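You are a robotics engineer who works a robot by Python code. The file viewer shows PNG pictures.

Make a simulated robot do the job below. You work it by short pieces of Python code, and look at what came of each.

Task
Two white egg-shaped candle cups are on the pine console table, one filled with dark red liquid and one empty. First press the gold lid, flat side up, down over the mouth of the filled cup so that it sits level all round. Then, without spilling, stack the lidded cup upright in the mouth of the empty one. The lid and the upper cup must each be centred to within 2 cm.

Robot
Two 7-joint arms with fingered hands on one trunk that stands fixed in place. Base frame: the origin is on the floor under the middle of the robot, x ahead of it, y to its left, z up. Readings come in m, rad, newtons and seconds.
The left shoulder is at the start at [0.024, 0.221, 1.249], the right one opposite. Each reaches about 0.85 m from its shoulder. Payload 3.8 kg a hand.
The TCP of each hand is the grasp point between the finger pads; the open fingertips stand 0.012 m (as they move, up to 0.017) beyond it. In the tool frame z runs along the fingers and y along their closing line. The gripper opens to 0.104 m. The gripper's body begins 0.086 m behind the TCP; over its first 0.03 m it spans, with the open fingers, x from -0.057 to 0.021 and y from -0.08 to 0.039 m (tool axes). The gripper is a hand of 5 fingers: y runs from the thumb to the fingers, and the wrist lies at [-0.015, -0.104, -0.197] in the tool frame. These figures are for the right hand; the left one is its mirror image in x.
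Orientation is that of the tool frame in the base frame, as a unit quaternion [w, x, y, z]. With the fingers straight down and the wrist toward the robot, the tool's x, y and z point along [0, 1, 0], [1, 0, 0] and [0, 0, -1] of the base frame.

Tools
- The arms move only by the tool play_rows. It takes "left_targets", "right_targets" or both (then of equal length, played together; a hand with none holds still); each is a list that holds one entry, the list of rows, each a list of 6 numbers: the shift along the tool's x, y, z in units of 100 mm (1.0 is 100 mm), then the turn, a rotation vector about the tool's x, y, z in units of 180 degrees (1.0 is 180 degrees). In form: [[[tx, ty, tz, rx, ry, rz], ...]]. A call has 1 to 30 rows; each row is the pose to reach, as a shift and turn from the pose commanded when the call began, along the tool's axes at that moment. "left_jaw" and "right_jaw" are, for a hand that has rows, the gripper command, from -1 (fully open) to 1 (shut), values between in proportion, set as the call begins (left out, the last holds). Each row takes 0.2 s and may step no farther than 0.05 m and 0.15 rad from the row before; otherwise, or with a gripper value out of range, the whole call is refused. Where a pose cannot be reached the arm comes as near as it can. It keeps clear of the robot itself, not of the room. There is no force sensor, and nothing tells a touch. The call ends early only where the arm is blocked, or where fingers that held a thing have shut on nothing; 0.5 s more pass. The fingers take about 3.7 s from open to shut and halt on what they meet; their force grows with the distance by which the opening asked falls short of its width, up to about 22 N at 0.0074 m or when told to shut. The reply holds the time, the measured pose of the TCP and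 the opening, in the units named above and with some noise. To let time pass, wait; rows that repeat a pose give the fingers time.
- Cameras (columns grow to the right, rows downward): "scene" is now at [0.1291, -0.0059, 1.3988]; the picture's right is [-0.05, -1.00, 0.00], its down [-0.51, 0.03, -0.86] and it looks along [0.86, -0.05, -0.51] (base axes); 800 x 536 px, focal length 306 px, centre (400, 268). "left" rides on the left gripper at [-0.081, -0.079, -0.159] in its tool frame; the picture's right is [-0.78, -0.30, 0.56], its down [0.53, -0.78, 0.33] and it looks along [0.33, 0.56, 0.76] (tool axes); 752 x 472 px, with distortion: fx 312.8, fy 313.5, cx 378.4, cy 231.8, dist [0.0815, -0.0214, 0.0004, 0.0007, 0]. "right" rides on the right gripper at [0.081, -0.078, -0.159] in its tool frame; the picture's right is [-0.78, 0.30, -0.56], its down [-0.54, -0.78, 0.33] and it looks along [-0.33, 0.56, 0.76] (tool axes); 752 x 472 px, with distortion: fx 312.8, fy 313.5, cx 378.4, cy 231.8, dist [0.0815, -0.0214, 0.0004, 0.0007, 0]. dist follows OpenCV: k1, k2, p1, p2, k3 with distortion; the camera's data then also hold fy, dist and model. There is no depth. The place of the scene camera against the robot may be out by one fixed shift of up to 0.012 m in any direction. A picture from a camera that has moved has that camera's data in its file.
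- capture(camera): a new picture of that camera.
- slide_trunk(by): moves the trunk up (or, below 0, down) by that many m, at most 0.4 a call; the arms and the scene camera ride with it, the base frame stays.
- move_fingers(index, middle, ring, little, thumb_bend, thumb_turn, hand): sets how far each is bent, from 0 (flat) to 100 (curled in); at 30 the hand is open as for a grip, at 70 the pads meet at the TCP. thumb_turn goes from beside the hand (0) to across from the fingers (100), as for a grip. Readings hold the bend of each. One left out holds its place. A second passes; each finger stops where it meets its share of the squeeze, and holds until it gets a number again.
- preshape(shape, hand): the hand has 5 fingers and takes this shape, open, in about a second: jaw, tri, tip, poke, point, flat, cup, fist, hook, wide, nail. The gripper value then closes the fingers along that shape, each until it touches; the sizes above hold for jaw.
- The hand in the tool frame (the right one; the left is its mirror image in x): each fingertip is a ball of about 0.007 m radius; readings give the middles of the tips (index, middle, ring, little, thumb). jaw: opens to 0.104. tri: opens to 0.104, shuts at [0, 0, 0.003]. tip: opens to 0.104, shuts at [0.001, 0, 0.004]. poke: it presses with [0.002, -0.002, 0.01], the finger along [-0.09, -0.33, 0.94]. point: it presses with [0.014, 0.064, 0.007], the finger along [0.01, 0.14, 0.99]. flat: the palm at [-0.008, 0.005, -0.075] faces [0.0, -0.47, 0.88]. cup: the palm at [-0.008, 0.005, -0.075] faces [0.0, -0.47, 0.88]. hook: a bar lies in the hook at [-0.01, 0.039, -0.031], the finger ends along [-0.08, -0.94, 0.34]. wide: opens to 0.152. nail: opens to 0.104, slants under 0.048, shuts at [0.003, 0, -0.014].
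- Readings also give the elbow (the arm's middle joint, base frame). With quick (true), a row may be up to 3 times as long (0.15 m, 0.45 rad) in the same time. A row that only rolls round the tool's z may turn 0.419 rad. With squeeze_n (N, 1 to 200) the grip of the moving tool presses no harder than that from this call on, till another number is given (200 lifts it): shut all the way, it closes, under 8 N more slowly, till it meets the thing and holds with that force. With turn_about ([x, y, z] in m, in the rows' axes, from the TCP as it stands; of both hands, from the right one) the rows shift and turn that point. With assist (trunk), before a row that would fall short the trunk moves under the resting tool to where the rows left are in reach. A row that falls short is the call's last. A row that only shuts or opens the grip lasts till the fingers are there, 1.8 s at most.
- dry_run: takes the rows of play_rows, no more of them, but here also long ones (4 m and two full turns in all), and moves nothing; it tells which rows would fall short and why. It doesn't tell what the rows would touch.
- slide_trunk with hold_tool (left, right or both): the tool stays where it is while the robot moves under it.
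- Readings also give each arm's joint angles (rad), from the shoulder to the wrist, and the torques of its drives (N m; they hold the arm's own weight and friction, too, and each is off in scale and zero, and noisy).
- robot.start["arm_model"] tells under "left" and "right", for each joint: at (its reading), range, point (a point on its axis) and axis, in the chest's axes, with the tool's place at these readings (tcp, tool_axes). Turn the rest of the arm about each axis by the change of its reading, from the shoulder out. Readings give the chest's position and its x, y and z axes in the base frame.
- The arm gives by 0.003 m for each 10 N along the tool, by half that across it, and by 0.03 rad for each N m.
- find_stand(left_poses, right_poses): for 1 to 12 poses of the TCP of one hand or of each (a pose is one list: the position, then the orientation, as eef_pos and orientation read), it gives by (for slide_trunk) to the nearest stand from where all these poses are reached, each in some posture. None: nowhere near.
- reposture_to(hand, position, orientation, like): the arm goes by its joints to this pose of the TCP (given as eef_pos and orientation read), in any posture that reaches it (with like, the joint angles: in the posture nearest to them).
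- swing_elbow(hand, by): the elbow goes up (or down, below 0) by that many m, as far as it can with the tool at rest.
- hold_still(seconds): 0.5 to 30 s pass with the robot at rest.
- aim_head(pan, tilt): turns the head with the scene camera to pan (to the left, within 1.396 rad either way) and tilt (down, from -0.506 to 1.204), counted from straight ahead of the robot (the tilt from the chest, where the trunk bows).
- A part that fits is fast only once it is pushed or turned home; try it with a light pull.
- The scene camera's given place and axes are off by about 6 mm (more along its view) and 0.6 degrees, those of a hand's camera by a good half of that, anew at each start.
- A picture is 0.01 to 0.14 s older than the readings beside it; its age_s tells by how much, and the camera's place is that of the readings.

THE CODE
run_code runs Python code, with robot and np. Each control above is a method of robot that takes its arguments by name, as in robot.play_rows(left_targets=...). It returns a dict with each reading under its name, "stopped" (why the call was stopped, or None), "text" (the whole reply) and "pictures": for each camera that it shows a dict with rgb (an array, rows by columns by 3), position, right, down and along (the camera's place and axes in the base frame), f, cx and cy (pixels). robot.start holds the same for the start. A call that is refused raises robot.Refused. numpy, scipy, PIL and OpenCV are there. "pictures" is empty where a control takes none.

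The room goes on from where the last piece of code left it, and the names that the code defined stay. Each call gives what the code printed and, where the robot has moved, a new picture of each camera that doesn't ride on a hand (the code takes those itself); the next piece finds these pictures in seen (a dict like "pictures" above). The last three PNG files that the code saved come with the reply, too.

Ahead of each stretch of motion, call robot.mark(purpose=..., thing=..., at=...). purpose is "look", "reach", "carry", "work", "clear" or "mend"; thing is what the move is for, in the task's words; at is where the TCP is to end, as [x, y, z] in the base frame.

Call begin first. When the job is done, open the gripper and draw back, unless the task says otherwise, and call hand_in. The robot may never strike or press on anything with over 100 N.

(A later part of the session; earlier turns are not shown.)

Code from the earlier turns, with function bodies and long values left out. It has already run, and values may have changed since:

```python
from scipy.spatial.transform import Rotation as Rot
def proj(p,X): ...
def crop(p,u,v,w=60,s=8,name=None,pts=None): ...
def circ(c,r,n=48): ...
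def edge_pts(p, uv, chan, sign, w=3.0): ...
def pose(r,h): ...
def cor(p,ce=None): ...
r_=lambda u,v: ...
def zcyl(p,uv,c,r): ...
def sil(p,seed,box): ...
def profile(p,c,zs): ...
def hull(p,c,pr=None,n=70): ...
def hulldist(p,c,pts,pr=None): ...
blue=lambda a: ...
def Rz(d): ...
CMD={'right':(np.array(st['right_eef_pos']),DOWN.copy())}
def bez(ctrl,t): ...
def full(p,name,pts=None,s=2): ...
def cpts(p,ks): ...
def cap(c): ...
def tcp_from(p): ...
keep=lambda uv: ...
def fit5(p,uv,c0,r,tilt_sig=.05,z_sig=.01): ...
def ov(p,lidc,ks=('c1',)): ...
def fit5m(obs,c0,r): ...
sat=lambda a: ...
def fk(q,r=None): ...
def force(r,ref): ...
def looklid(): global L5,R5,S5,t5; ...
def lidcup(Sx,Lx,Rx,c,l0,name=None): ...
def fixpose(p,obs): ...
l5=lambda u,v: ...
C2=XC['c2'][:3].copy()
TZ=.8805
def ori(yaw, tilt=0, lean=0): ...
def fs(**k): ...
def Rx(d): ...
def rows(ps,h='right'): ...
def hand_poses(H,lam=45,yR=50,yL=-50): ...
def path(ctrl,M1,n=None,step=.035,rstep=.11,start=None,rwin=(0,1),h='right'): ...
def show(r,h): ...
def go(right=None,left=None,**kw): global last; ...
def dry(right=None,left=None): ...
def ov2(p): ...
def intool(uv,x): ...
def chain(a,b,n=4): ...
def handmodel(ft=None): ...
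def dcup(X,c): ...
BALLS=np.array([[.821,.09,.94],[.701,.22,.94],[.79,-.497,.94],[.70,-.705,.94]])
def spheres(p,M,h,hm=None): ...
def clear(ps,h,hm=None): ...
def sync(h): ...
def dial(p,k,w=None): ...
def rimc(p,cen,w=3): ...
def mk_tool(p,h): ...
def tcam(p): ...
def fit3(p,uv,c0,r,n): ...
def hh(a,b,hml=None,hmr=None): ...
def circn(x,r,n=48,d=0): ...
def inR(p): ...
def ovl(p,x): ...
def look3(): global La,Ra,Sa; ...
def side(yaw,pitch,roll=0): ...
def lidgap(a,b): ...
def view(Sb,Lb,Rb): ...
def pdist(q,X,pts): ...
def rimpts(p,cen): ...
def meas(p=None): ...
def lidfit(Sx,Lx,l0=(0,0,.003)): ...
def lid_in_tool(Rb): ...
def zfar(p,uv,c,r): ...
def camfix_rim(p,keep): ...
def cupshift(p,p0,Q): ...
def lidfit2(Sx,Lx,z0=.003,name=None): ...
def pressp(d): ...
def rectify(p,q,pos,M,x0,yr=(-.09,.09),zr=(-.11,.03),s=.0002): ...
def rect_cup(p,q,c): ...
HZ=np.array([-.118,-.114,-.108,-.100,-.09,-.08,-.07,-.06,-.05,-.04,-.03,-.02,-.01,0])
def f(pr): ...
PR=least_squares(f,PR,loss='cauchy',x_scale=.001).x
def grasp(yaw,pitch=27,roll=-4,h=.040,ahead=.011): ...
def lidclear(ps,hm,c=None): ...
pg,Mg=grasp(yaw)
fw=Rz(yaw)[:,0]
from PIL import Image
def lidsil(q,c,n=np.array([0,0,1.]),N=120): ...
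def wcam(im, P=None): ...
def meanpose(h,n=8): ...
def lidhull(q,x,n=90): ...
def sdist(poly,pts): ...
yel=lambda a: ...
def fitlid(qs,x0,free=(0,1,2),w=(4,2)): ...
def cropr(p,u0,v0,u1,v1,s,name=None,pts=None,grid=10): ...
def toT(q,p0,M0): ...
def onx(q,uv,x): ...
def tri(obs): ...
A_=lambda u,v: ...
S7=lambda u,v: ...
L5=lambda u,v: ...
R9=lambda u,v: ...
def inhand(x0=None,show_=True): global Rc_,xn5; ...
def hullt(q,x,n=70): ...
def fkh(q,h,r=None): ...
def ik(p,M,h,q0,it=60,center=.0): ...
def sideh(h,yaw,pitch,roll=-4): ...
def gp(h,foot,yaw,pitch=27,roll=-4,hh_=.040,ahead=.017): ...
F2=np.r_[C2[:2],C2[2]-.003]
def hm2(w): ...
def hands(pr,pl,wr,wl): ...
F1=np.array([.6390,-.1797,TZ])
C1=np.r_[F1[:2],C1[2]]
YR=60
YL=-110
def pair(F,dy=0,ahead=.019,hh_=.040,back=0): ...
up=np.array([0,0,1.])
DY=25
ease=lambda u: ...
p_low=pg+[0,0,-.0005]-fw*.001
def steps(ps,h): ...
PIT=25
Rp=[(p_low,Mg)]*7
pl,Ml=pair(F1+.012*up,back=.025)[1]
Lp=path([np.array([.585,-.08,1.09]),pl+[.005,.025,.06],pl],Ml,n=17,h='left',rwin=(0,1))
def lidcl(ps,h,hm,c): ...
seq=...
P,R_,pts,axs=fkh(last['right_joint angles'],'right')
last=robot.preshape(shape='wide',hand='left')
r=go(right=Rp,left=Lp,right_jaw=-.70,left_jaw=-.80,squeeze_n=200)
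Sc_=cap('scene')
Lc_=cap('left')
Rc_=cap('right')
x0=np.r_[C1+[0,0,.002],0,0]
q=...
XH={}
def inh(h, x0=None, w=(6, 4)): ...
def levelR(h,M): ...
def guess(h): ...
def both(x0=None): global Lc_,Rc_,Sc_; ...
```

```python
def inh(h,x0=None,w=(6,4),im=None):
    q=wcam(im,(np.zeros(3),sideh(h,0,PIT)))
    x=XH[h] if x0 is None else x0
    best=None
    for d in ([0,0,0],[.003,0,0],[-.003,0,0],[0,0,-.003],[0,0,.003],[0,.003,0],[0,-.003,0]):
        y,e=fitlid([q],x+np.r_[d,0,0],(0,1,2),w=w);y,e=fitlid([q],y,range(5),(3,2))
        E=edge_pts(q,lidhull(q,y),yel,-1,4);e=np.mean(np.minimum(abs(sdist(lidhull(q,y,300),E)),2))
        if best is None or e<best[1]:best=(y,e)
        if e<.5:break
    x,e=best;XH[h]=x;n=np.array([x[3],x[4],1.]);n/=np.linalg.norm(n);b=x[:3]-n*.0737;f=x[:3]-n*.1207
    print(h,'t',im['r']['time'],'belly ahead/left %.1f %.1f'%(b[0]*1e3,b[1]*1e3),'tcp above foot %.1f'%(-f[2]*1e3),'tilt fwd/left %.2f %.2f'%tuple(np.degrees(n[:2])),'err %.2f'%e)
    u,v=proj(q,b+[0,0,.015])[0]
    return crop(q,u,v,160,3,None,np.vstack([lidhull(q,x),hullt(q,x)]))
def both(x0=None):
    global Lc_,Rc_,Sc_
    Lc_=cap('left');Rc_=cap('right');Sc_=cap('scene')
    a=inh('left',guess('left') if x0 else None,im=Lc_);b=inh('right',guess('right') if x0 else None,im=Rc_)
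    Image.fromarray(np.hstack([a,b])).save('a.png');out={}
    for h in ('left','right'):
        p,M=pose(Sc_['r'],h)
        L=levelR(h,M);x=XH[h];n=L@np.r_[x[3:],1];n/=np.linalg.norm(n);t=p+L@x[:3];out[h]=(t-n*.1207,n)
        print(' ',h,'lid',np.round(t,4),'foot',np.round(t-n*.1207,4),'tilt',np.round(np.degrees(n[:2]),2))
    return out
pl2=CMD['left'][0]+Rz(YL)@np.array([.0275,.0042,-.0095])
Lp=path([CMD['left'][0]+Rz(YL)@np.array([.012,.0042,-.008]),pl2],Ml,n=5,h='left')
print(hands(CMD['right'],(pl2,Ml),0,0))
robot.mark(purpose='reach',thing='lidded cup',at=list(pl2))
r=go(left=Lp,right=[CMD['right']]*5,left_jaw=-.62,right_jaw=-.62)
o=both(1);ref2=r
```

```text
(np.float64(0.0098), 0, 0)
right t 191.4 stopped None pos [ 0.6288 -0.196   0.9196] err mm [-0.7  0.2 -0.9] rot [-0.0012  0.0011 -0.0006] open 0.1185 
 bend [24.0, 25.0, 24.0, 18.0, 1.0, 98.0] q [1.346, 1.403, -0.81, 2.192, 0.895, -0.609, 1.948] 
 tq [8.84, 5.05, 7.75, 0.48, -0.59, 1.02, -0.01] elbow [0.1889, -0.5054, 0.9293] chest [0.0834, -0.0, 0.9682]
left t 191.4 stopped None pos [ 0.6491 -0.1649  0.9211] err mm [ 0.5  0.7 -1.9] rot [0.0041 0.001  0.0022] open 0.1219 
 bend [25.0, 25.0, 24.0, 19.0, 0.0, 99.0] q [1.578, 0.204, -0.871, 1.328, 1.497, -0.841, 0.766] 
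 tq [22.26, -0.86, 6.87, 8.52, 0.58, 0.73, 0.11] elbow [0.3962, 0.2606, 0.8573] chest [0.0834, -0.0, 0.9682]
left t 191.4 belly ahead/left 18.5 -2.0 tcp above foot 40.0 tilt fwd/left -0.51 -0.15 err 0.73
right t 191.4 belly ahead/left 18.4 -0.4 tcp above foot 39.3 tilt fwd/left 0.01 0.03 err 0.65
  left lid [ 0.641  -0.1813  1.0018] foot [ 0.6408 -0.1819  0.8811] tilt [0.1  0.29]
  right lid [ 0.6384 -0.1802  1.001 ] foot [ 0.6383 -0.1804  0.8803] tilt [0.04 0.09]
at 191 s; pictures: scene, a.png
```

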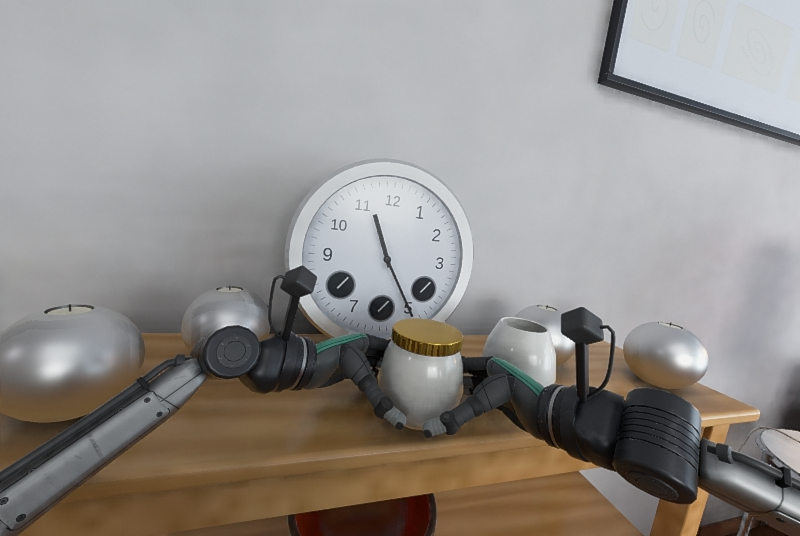

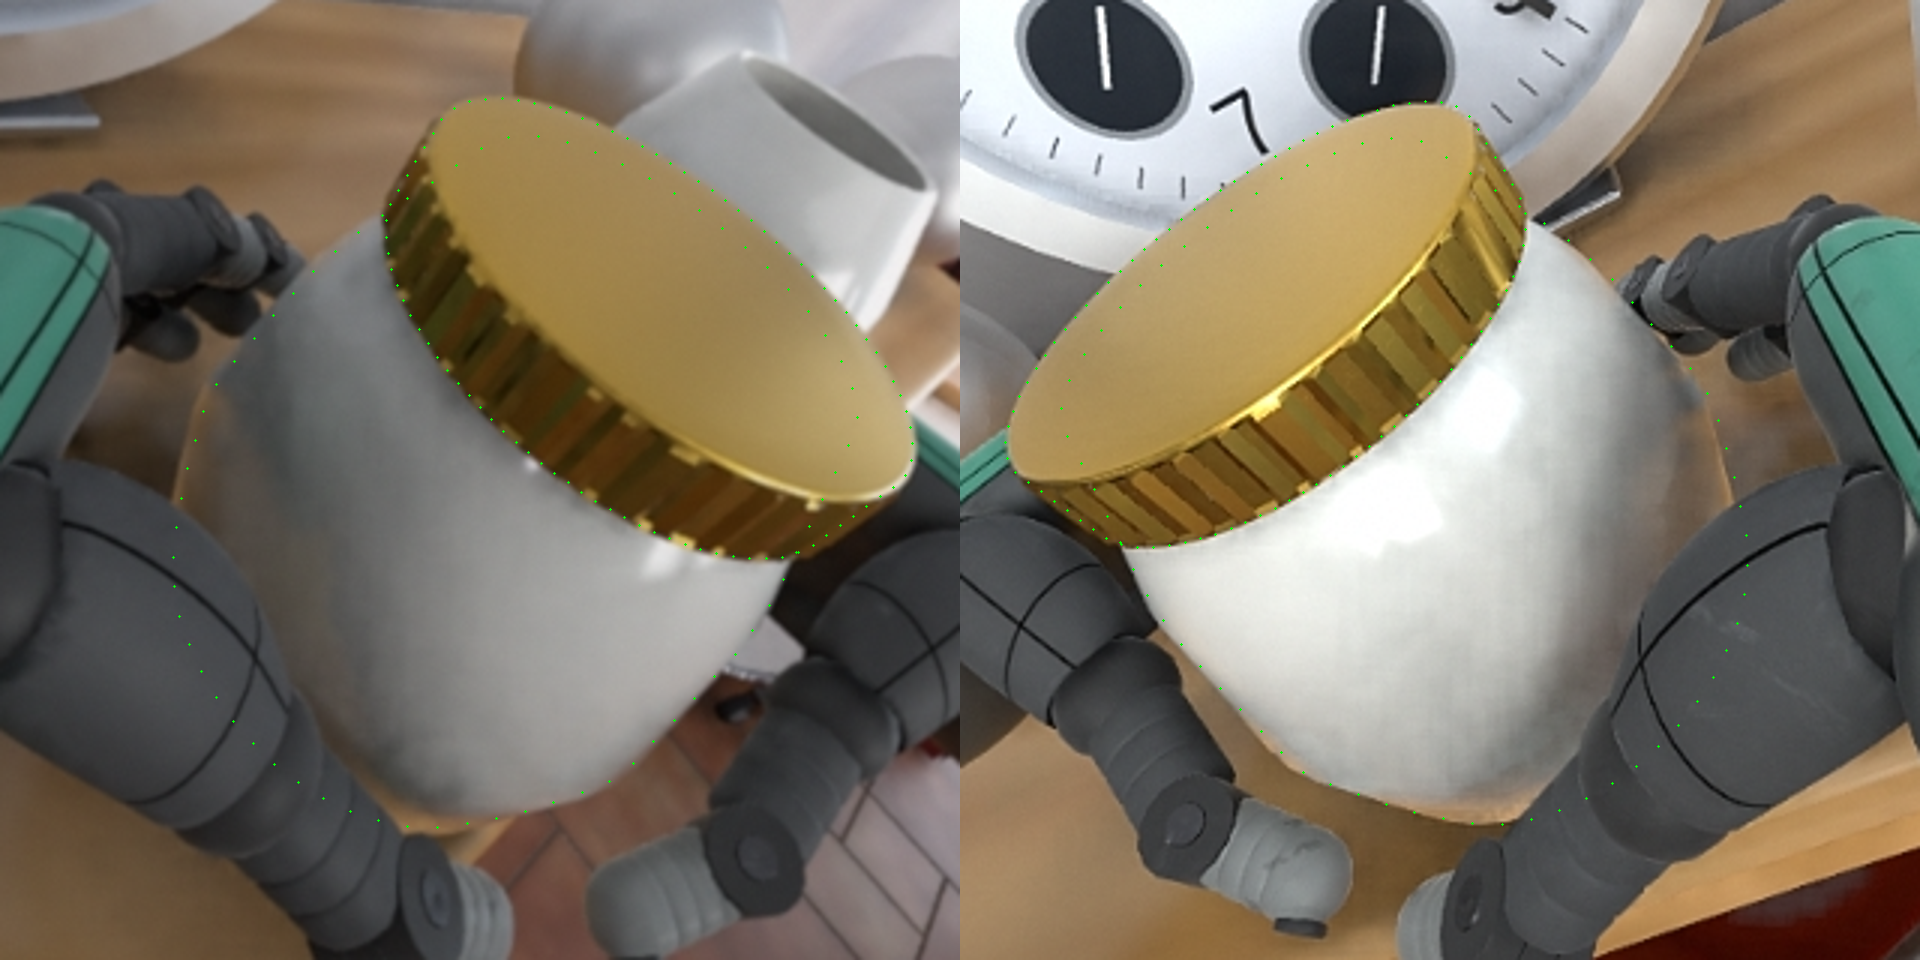

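```python
def forceh(r,ref,h):
    p,M,pts,axs=fkh(r[h+'_joint angles'],h,r);J=np.cross(axs,p-pts)
    w=1/np.array([.6,.6,.3,.3,.12,.12,.08])
    dt=np.array(r[h+'_joint torques'])-np.array(ref[h+'_joint torques'])
    return np.round(np.linalg.lstsq(J*w[:,None],dt*w,rcond=None)[0],1)
S_two0,L_two0,R_two0=Sc_,Lc_,Rc_
G0={h:CMD[h] for h in CMD}
fR=Rz(YR)[:,0];fL=Rz(YL)[:,0]
ks=[0,0,0,.2,.4,.6,.8,1]
robot.mark(purpose='reach',thing='lidded cup',at=list(CMD['right'][0]))
r=go(right=[(G0['right'][0]+fR*.0015*k,G0['right'][1]) for k in ks],left=[(G0['left'][0]+fL*.0015*k,G0['left'][1]) for k in ks],left_jaw=.05,right_jaw=.05)
for h in ('left','right'):print(h,r[h+'_fingertips'],forceh(r,ref2,h))
o=both()
```

```text
right t 194.1 stopped None pos [ 0.6296 -0.1976  0.9213] err mm [-0.7 -2.7  0.8] rot [-0.0026  0.0002 -0.0016] open 0.0898 
 bend [32.0, 39.0, 39.0, 40.0, 36.0, 99.0] q [1.346, 1.405, -0.81, 2.187, 0.906, -0.606, 1.939] 
 tq [8.85, 2.88, 7.24, 1.52, -0.43, 1.41, -0.02] elbow [0.1896, -0.5072, 0.9313] chest [0.0831, -0.0001, 0.9683]
left t 194.1 stopped None pos [ 0.6492 -0.164   0.9194] err mm [ 1.1  3.  -3.6] rot [ 0.0083  0.0012 -0.0014] open 0.089 
 bend [35.0, 39.0, 42.0, 42.0, 33.0, 99.0] q [1.578, 0.204, -0.867, 1.321, 1.503, -0.848, 0.759] 
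 tq [22.19, -3.19, 6.09, 10.16, 1.11, 0.78, 0.22] elbow [0.3962, 0.2606, 0.8573] chest [0.0831, -0.0001, 0.9683]
left [[-0.0054, 0.0522, 0.0026], [0.0111, 0.0465, 0.0041], [0.0281, 0.044, 0.0003], [0.043, 0.0454, -0.0132], [0.0009, -0.0546, 0.0029]] [-1.9 -4.   0.6]
right [[0.0058, 0.0563, 0.0038], [-0.0122, 0.048, 0.004], [-0.0277, 0.0485, 0.0009], [-0.0413, 0.0483, -0.0152], [-0.0007, -0.0508, 0.0027]] [ 3.3  4.7 -0.8]
left t 194.1 belly ahead/left 19.0 -1.3 tcp above foot 39.6 tilt fwd/left -0.55 -0.20 err 0.67
right t 194.1 belly ahead/left 19.3 0.7 tcp above foot 39.2 tilt fwd/left 0.05 -0.19 err 0.71
  left lid [ 0.6416 -0.1814  1.0004] foot [ 0.6414 -0.1816  0.8797] tilt [0.07 0.11]
  right lid [ 0.6389 -0.1804  1.0027] foot [ 0.6385 -0.1806  0.882 ] tilt [0.2 0.1]
at 194 s; pictures: scene, a.png
```

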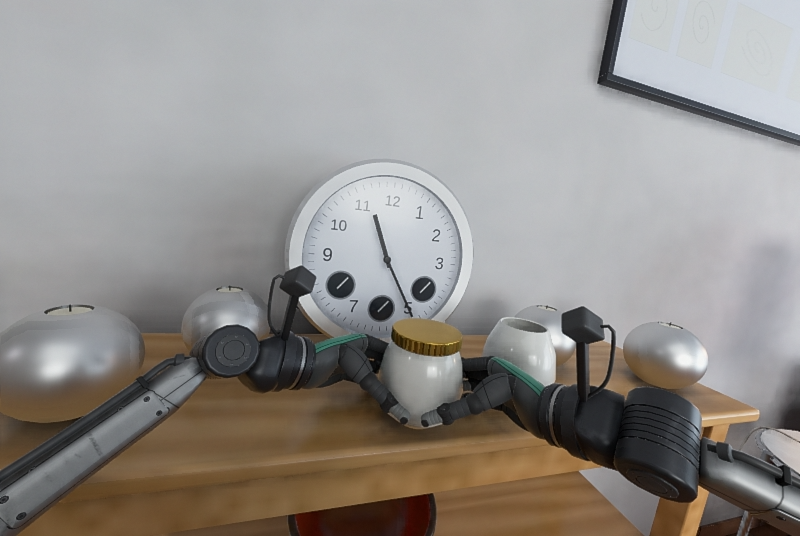

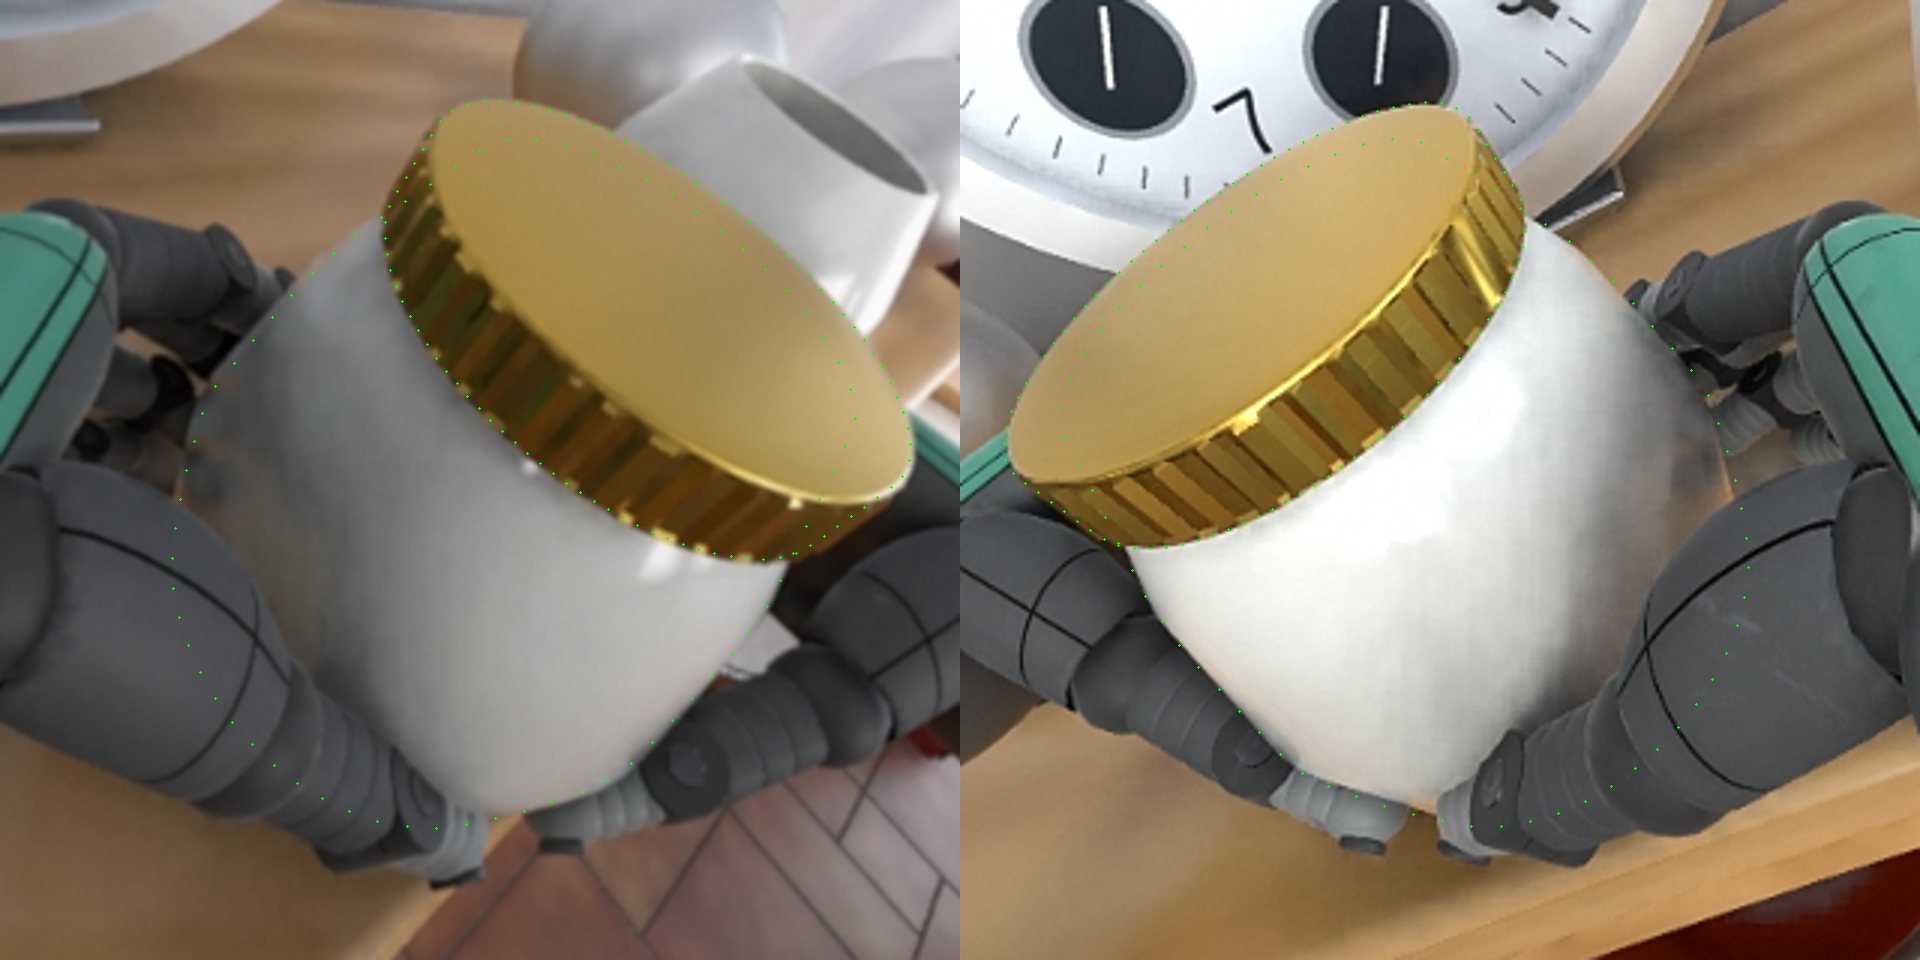

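```python
FC=np.array([.6400,-.1810,TZ])   # foot centre that goes with G0
def rig(F,dy=0,pre=.0025,tilt=(0,0),dz=(0,0),back=0):
    Rm=Rot.from_rotvec([tilt[0],tilt[1],0]).as_matrix()@Rz(dy);o={}
    for h,f_,z in (('right',fR,dz[0]),('left',fL,dz[1])):
        o[h]=(np.array(F)+Rm@(G0[h][0]+f_*(pre-back)-FC)+[0,0,z],Rm@G0[h][1])
    return o
def go2(L,**kw):return go(right=[o['right'] for o in L],left=[o['left'] for o in L],**kw)
def dry2(L):return dry(right=[o['right'] for o in L],left=[o['left'] for o in L])
L=[rig(FC+up*.012*k,pre=.0015+.001*min(1,2*k)) for k in (.12,.3,.55,.8,1)]
robot.mark(purpose='carry',thing='lidded cup',at=list(L[-1]['right'][0]))
r=go2(L)
for h in ('left','right'):print(h,r[h+'_fingertips'],forceh(r,ref2,h))
o=both()
```

```text
right t 195.4 stopped None pos [ 0.6314 -0.1959  0.9294] err mm [ 0.6 -1.9 -3.1] rot [-0.0016  0.0039 -0.0024] open 0.0876 
 bend [33.0, 38.0, 39.0, 40.0, 37.0, 99.0] q [1.368, 1.391, -0.796, 2.18, 0.942, -0.641, 1.911] 
 tq [11.48, 2.46, 9.31, 1.72, -0.48, 2.28, 0.08] elbow [0.1908, -0.5038, 0.9303] chest [0.085, 0.0009, 0.9684]
left t 195.4 stopped None pos [ 0.6509 -0.1652  0.9298] err mm [ 3.2  2.8 -5.2] rot [0.0094 0.0012 0.0016] open 0.0887 
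 bend [35.0, 39.0, 42.0, 42.0, 33.0, 99.0] q [1.6, 0.197, -0.864, 1.316, 1.496, -0.857, 0.775] 
 tq [25.96, -5.95, 7.7, 11.15, 2.21, 1.13, 0.41] elbow [0.398, 0.2547, 0.8619] chest [0.085, 0.0009, 0.9684]
left [[-0.0054, 0.0531, 0.0033], [0.0125, 0.048, 0.0039], [0.0281, 0.044, 0.0003], [0.043, 0.0454, -0.0132], [0.0027, -0.0538, 0.003]] [-4.8 -4.   5. ]
right [[0.0049, 0.0549, 0.0048], [-0.0114, 0.0492, 0.0034], [-0.0277, 0.0485, 0.0009], [-0.0413, 0.0483, -0.0152], [-0.0014, -0.0506, 0.0034]] [3.3 5.4 3.5]
left t 195.4 belly ahead/left 18.6 -0.4 tcp above foot 41.1 tilt fwd/left 0.27 -1.18 err 0.64
right t 195.4 belly ahead/left 18.4 -0.8 tcp above foot 39.8 tilt fwd/left -0.99 0.85 err 0.70
  left lid [ 0.6428 -0.1831  1.0092] foot [ 0.6451 -0.1823  0.8885] tilt [-1.13 -0.39]
  right lid [ 0.6401 -0.1808  1.0102] foot [ 0.6422 -0.1801  0.8895] tilt [-1.   -0.34]
at 195 s; pictures: scene, a.png
```

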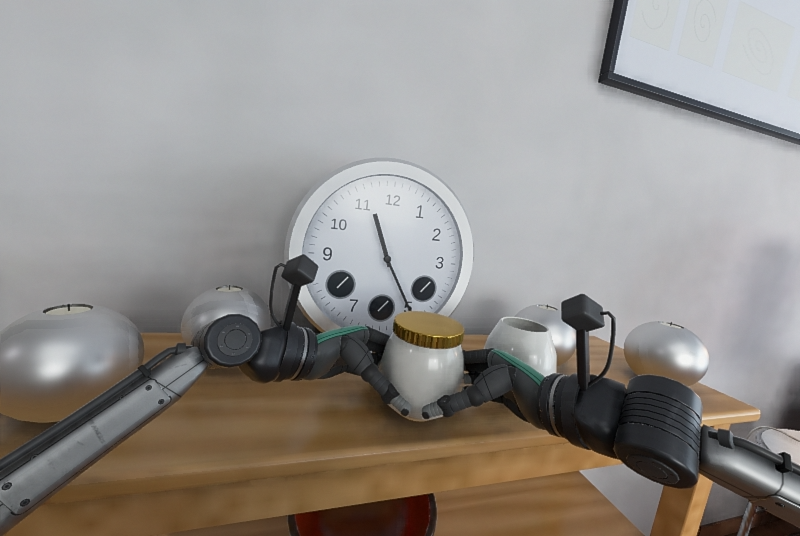

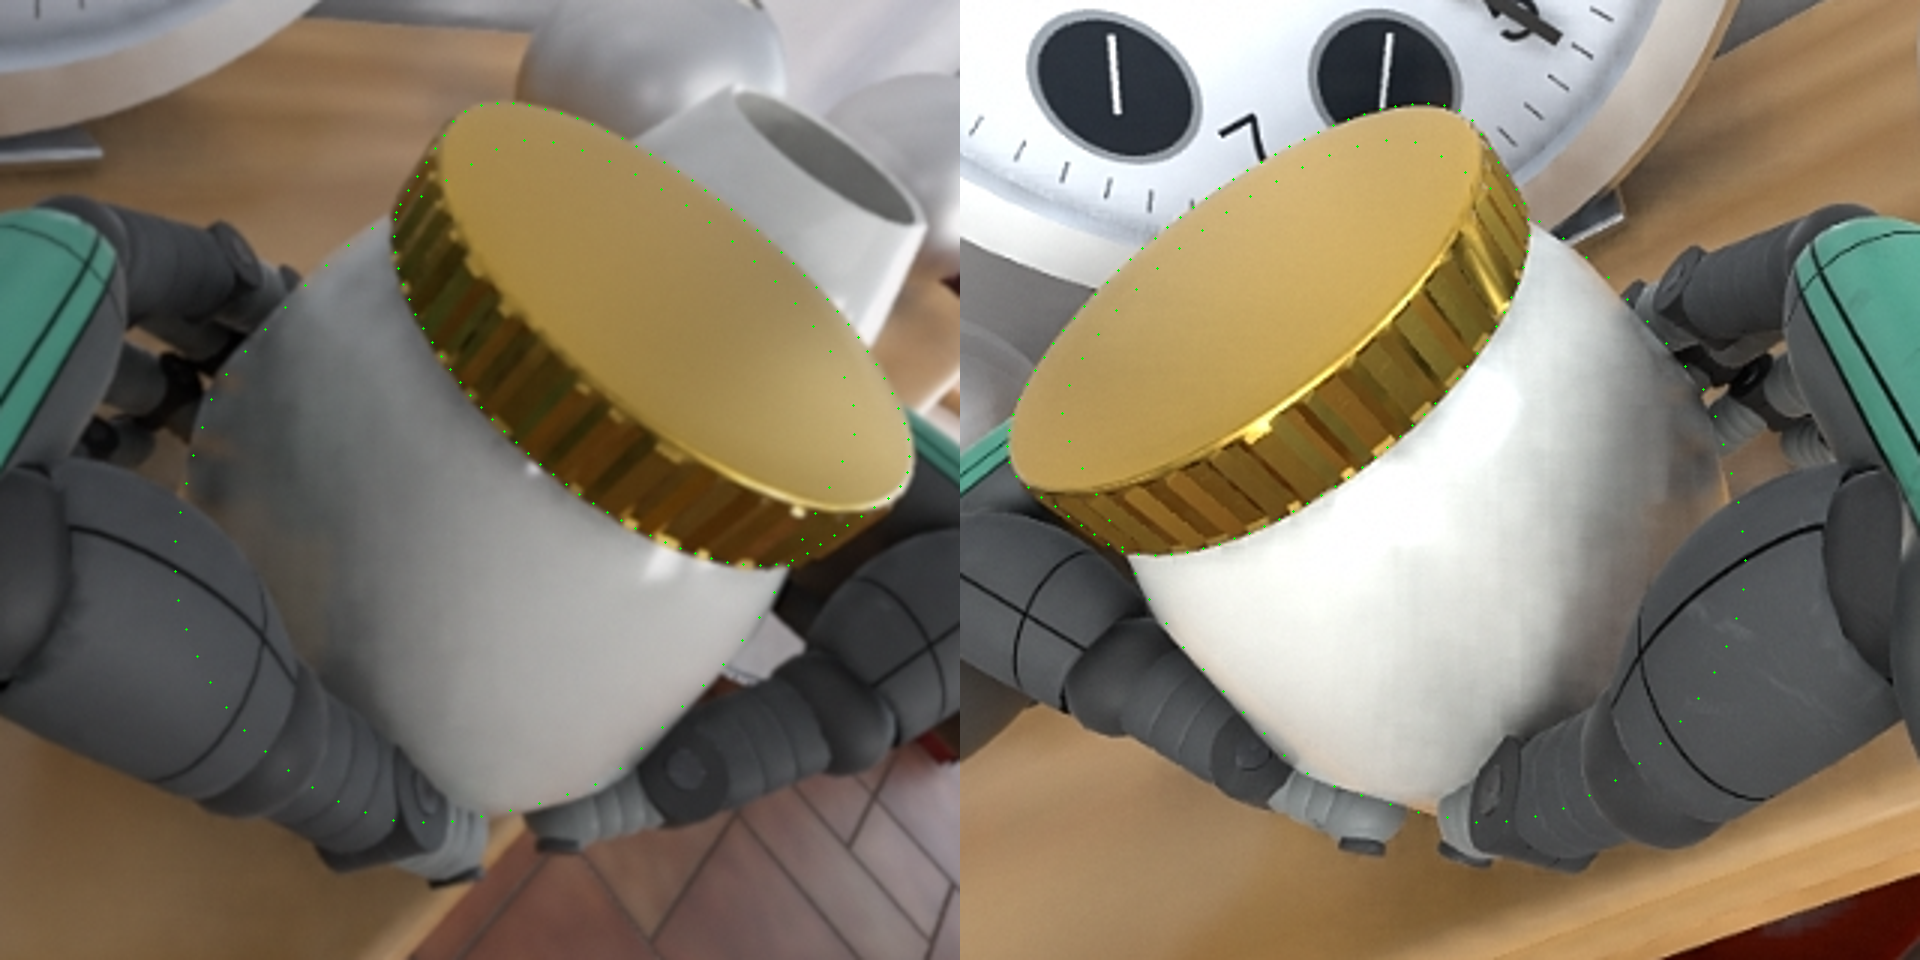

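```python
o=both()
Fa=FC+up*.012;Fb=FC+up*.085+[0,.002,0]
L1=[rig(Fa+(Fb-Fa)*k,0,pre=.0025+.0005*k) for k in ease(np.arange(1,9)/8)]
Ft=F2+np.array([-.001,0,.003+.016])
ctrl=[Fb,FC+up*.16,FC+up*.15+[.005,-.03,0],Ft+[0,0,.022],Ft]
ts=np.linspace(0,1,300);X=np.array([bez(ctrl,t) for t in ts]);s=np.r_[0,np.cumsum(np.linalg.norm(np.diff(X,axis=0),axis=1))]
L2=[rig(bez(ctrl,np.interp(k*s[-1],s,ts)),DY*np.clip((k-.1)/.85,0,1),pre=.003) for k in ease(np.arange(1,25)/24)]
Fs=[bez(ctrl,np.interp(k*s[-1],s,ts)) for k in ease(np.arange(1,25)/24)]
for h in ('right','left'):print(h,clear([(o_[h][0]-up*.004,o_[h][1]) for o_ in L1+L2],h,hm2(0)),steps([o_[h] for o_ in L1+L2],h))
print('cup-cup',np.round([dcup(np.vstack([circ(F+[0,0,h_+.118-.004],r_,24) for h_,r_ in zip(HZ,PR)]),C2).min() for F in Fs],3))
dry2(L1[1::2]+L2)
```

```text
left t 195.4 belly ahead/left 18.4 -0.5 tcp above foot 41.0 tilt fwd/left 0.33 -1.17 err 0.67
right t 195.4 belly ahead/left 18.5 -0.9 tcp above foot 39.8 tilt fwd/left -1.02 0.87 err 0.70
  left lid [ 0.6428 -0.1829  1.0093] foot [ 0.6452 -0.182   0.8886] tilt [-1.14 -0.45]
  right lid [ 0.6402 -0.1808  1.0102] foot [ 0.6424 -0.18    0.8895] tilt [-1.04 -0.35]
right {'c1': -0.0023, 'c2': 0.0201, 'ball': 0.0731, 'clock': 0.0863, 'table': 0.0197} (np.float64(0.01187825628214993), 0.02744524160043763)
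left {'c1': -0.0065, 'c2': 0.0387, 'ball': 0.0928, 'clock': 0.0748, 'table': 0.0222} (np.float64(0.011549040589150397), 0.02744524160043766)
cup-cup [0.078 0.079 0.08  0.081 0.082 0.081 0.077 0.072 0.066 0.059 0.053 0.046 0.039 0.032 0.028 0.027 0.026 0.026 0.024 0.023 0.021 0.019 0.016 0.012]
every row is in reach
left fingertips at the last pose, as now bent (base frame): [[0.724, -0.337, 1.061], [0.72, -0.331, 1.045], [0.716, -0.321, 1.031], [0.716, -0.302, 1.024], [0.618, -0.34, 1.047]]
right fingertips at the last pose, as now bent (base frame): [[0.72, -0.363, 1.062], [0.715, -0.37, 1.046], [0.714, -0.379, 1.034], [0.714, -0.399, 1.027], [0.616, -0.36, 1.049]]
at 195 s; pictures: scene, a.png
```

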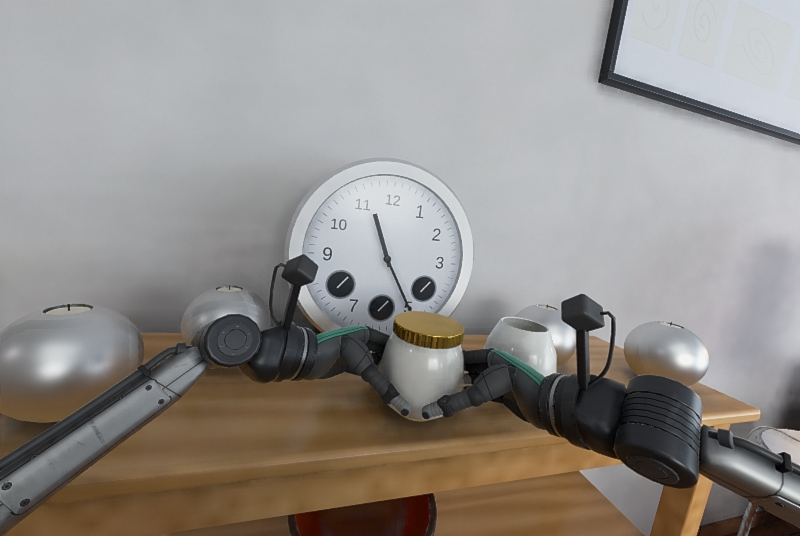

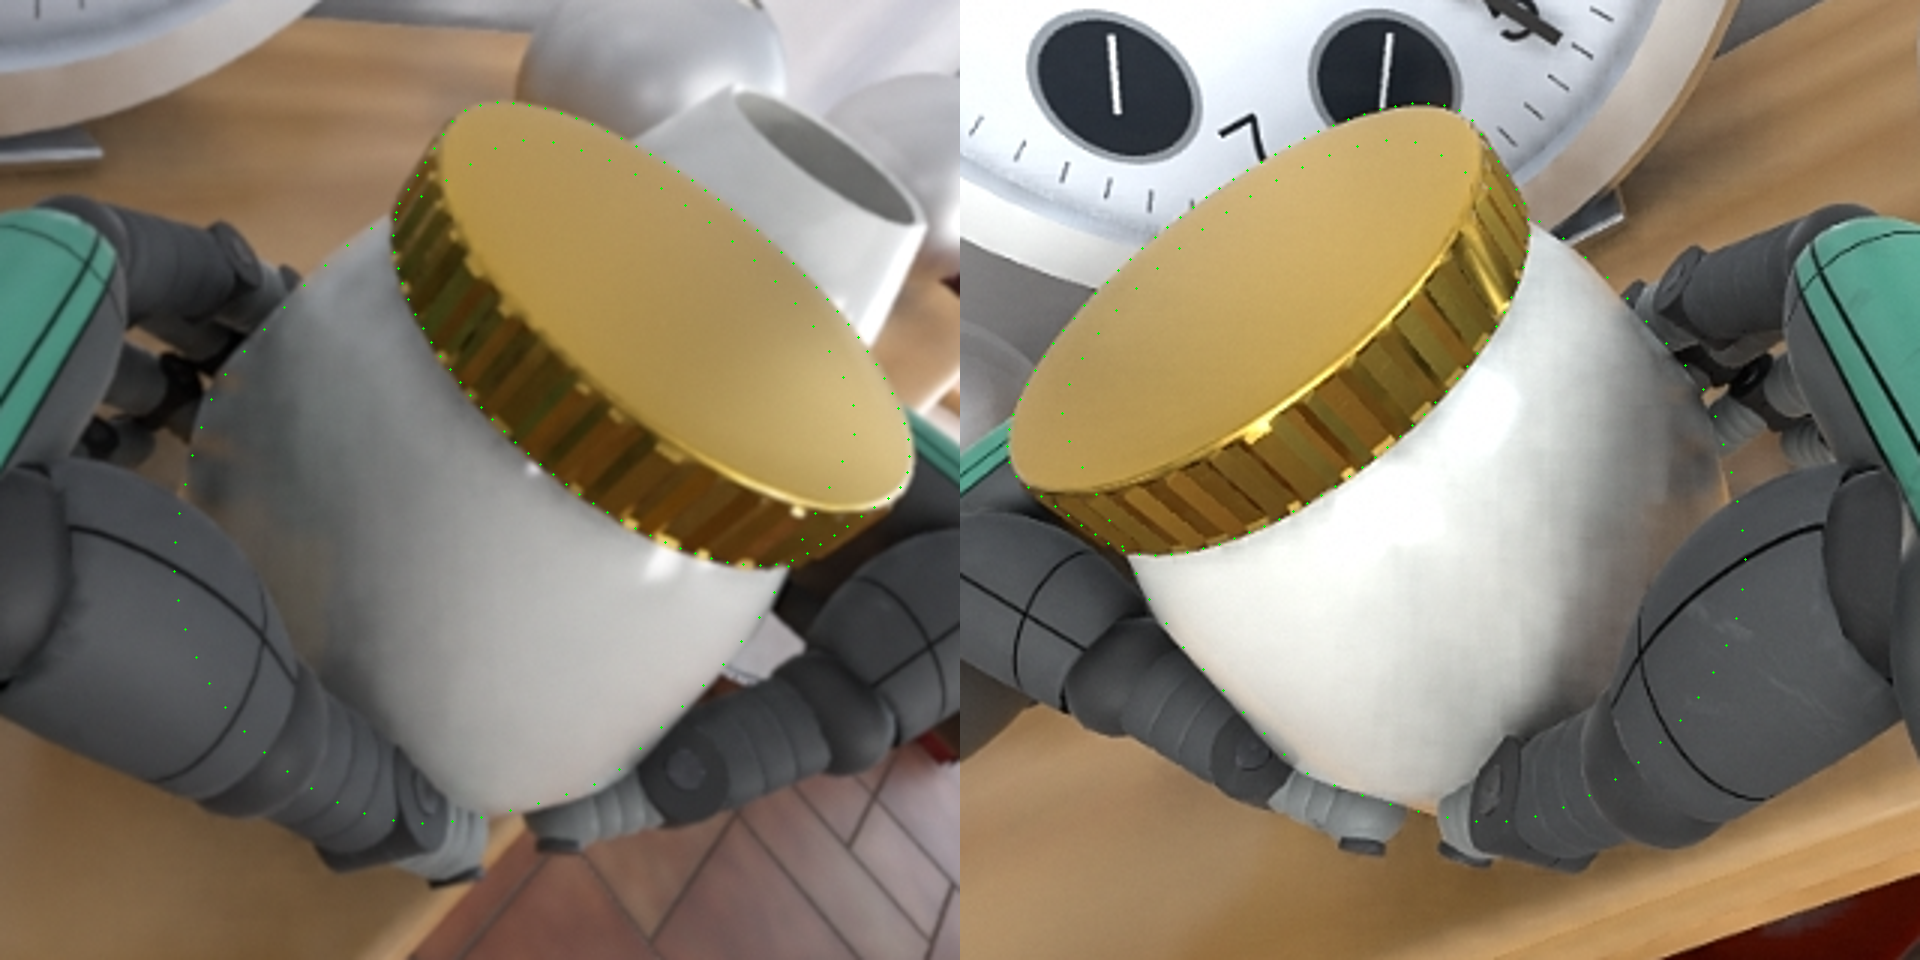

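```python
robot.mark(purpose='carry',thing='lidded cup',at=list(L1[-1]['right'][0]))
r=go2(L1)
for h in ('left','right'):print(h,r[h+'_fingertips'],forceh(r,ref2,h))
o=both()
```

```text
right t 197.4 stopped None pos [ 0.632  -0.1949  1.0007] err mm [ 1.  -3.3 -4.8] rot [-0.0011  0.0063 -0.001 ] open 0.0888 
 bend [33.0, 38.0, 39.0, 40.0, 36.0, 99.0] q [1.569, 1.311, -0.768, 2.117, 1.138, -0.827, 1.787] 
 tq [12.39, 0.93, 9.5, 1.67, -0.18, 2.76, 0.15] elbow [0.2178, -0.5013, 0.9358] chest [0.0846, 0.0009, 0.9689]
left t 197.4 stopped None pos [ 0.6514 -0.1623  1.0009] err mm [ 3.8  4.2 -7.1] rot [ 0.0092 -0.0003 -0.0007] open 0.0879 
 bend [36.0, 39.0, 42.0, 42.0, 34.0, 99.0] q [1.747, 0.164, -0.833, 1.243, 1.534, -0.942, 0.827] 
 tq [25.77, -5.04, 8.01, 10.73, 1.81, 1.38, 0.47] elbow [0.4093, 0.2463, 0.9099] chest [0.0846, 0.0009, 0.9689]
left [[-0.0033, 0.0519, 0.0024], [0.0115, 0.0473, 0.0032], [0.0281, 0.044, 0.0003], [0.043, 0.0454, -0.0132], [0.002, -0.0549, 0.0027]] [-2.9 -4.4  4.7]
right [[0.0033, 0.0562, 0.0048], [-0.0114, 0.0492, 0.0034], [-0.0277, 0.0485, 0.0009], [-0.0413, 0.0483, -0.0152], [-0.0012, -0.0497, 0.0026]] [4.4 7.5 4.9]
left t 197.4 belly ahead/left 18.3 -1.9 tcp above foot 40.6 tilt fwd/left -0.09 -0.15 err 0.59
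right t 197.4 belly ahead/left 20.7 -1.8 tcp above foot 40.6 tilt fwd/left -1.22 0.10 err 0.50
  left lid [ 0.6431 -0.1794  1.0809] foot [ 0.6434 -0.1786  0.9602] tilt [-0.12 -0.4 ]
  right lid [ 0.6435 -0.1791  1.0807] foot [ 0.6442 -0.1771  0.96  ] tilt [-0.34 -0.95]
at 197 s; pictures: scene, a.png
```

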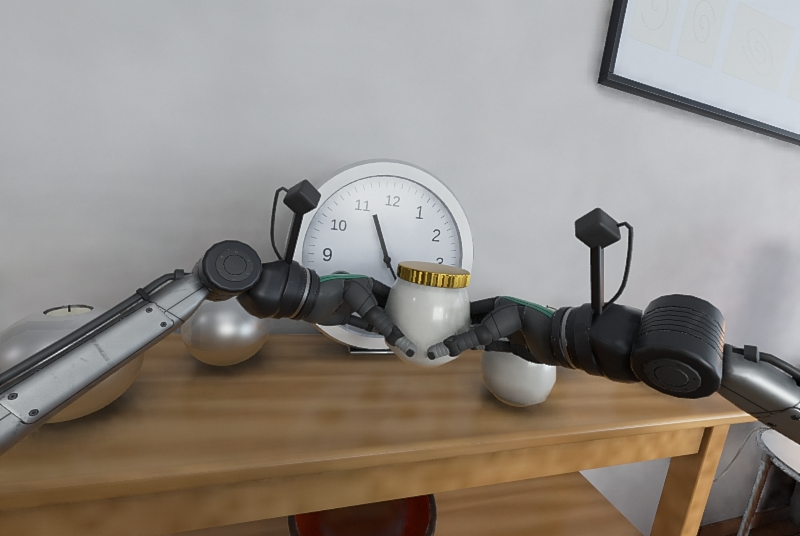

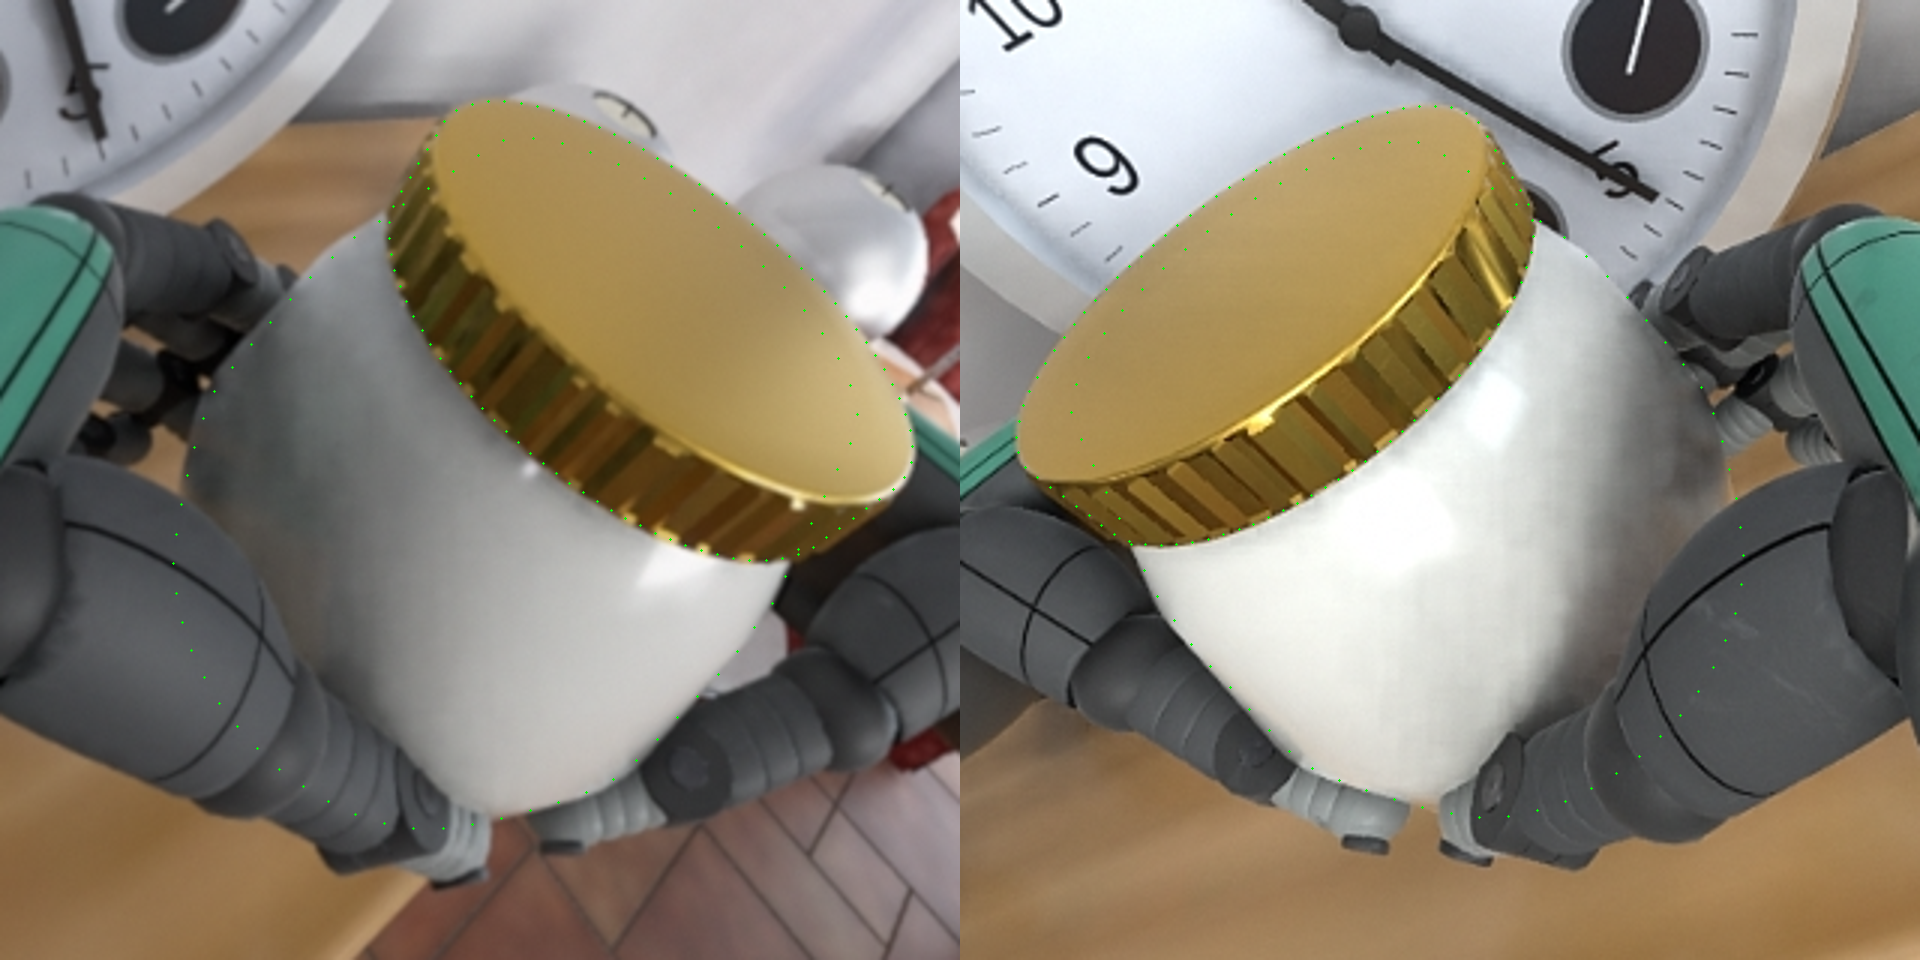

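```python
Ft=F2+np.array([-.003,-.002,.003+.020])
ctrl=[Fb,FC+up*.163,FC+up*.153+[.005,-.03,0],Ft+[0,0,.02],Ft]
X=np.array([bez(ctrl,t) for t in ts]);s=np.r_[0,np.cumsum(np.linalg.norm(np.diff(X,axis=0),axis=1))]
def car(k):return rig(bez(ctrl,np.interp(k*s[-1],s,ts)),DY*np.clip((k-.1)/.85,0,1),pre=.003+.001*min(1,4*k))
La=[car(.5*k) for k in ease(np.arange(1,14)/13)];Lb=[car(.5+.5*k) for k in ease(np.arange(1,15)/14)]
robot.mark(purpose='carry',thing='lidded cup',at=list(La[-1]['right'][0]))
r=go2(La)
for h in ('left','right'):print(h,r[h+'_fingertips'],forceh(r,ref2,h))
o=both();dry2(Lb)
```

```text
right t 200.5 stopped None pos [ 0.6463 -0.2643  1.0703] err mm [ 1.9 -4.4 -2.1] rot [-0.007   0.0021 -0.0033] open 0.0886 
 bend [33.0, 38.0, 39.0, 40.0, 36.0, 99.0] q [1.639, 1.232, -0.621, 1.717, 1.714, -0.96, 1.098] 
 tq [13.58, -1.24, 8.2, 4.04, 1.58, 2.59, 0.12] elbow [0.2359, -0.4911, 0.9392] chest [0.0845, 0.001, 0.9698]
left t 200.5 stopped None pos [ 0.6598 -0.2303  1.07  ] err mm [ 4.8  3.6 -4.9] rot [0.0087 0.0007 0.0028] open 0.087 
 bend [37.0, 40.0, 42.0, 42.0, 34.0, 99.0] q [1.967, 0.007, -0.942, 1.126, 1.265, -0.867, 1.237] 
 tq [26.28, -3.99, 7.38, 9.95, 1.06, 1.9, 0.33] elbow [0.4116, 0.1985, 0.9727] chest [0.0845, 0.001, 0.9698]
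left [[-0.0034, 0.0509, 0.0035], [0.0123, 0.0461, 0.0037], [0.0281, 0.044, 0.0003], [0.043, 0.0454, -0.0132], [0.0039, -0.0562, 0.0023]] [ 0.7 -6.7  3.9]
right [[0.004, 0.0558, 0.0029], [-0.0114, 0.0492, 0.0034], [-0.0277, 0.0485, 0.0009], [-0.0413, 0.0483, -0.0152], [-0.0021, -0.0506, 0.003]] [ 2.9 13.1  5.7]
left t 200.5 belly ahead/left 18.0 -2.6 tcp above foot 41.1 tilt fwd/left -0.21 -0.25 err 0.49
right t 200.5 belly ahead/left 19.7 -1.5 tcp above foot 40.4 tilt fwd/left -1.10 0.10 err 0.54
  left lid [ 0.6545 -0.2481  1.1495] foot [ 0.6549 -0.2476  1.0288] tilt [-0.17 -0.26]
  right lid [ 0.6535 -0.2468  1.1505] foot [ 0.6542 -0.2455  1.0298] tilt [-0.33 -0.61]
every row is in reach
left fingertips at the last pose, as now bent (base frame): [[0.72, -0.339, 1.064], [0.716, -0.334, 1.048], [0.714, -0.324, 1.035], [0.714, -0.305, 1.028], [0.614, -0.342, 1.051]]
right fingertips at the last pose, as now bent (base frame): [[0.719, -0.365, 1.065], [0.713, -0.371, 1.05], [0.712, -0.38, 1.038], [0.712, -0.4, 1.031], [0.614, -0.361, 1.053]]
at 200 s; pictures: scene, a.png
```

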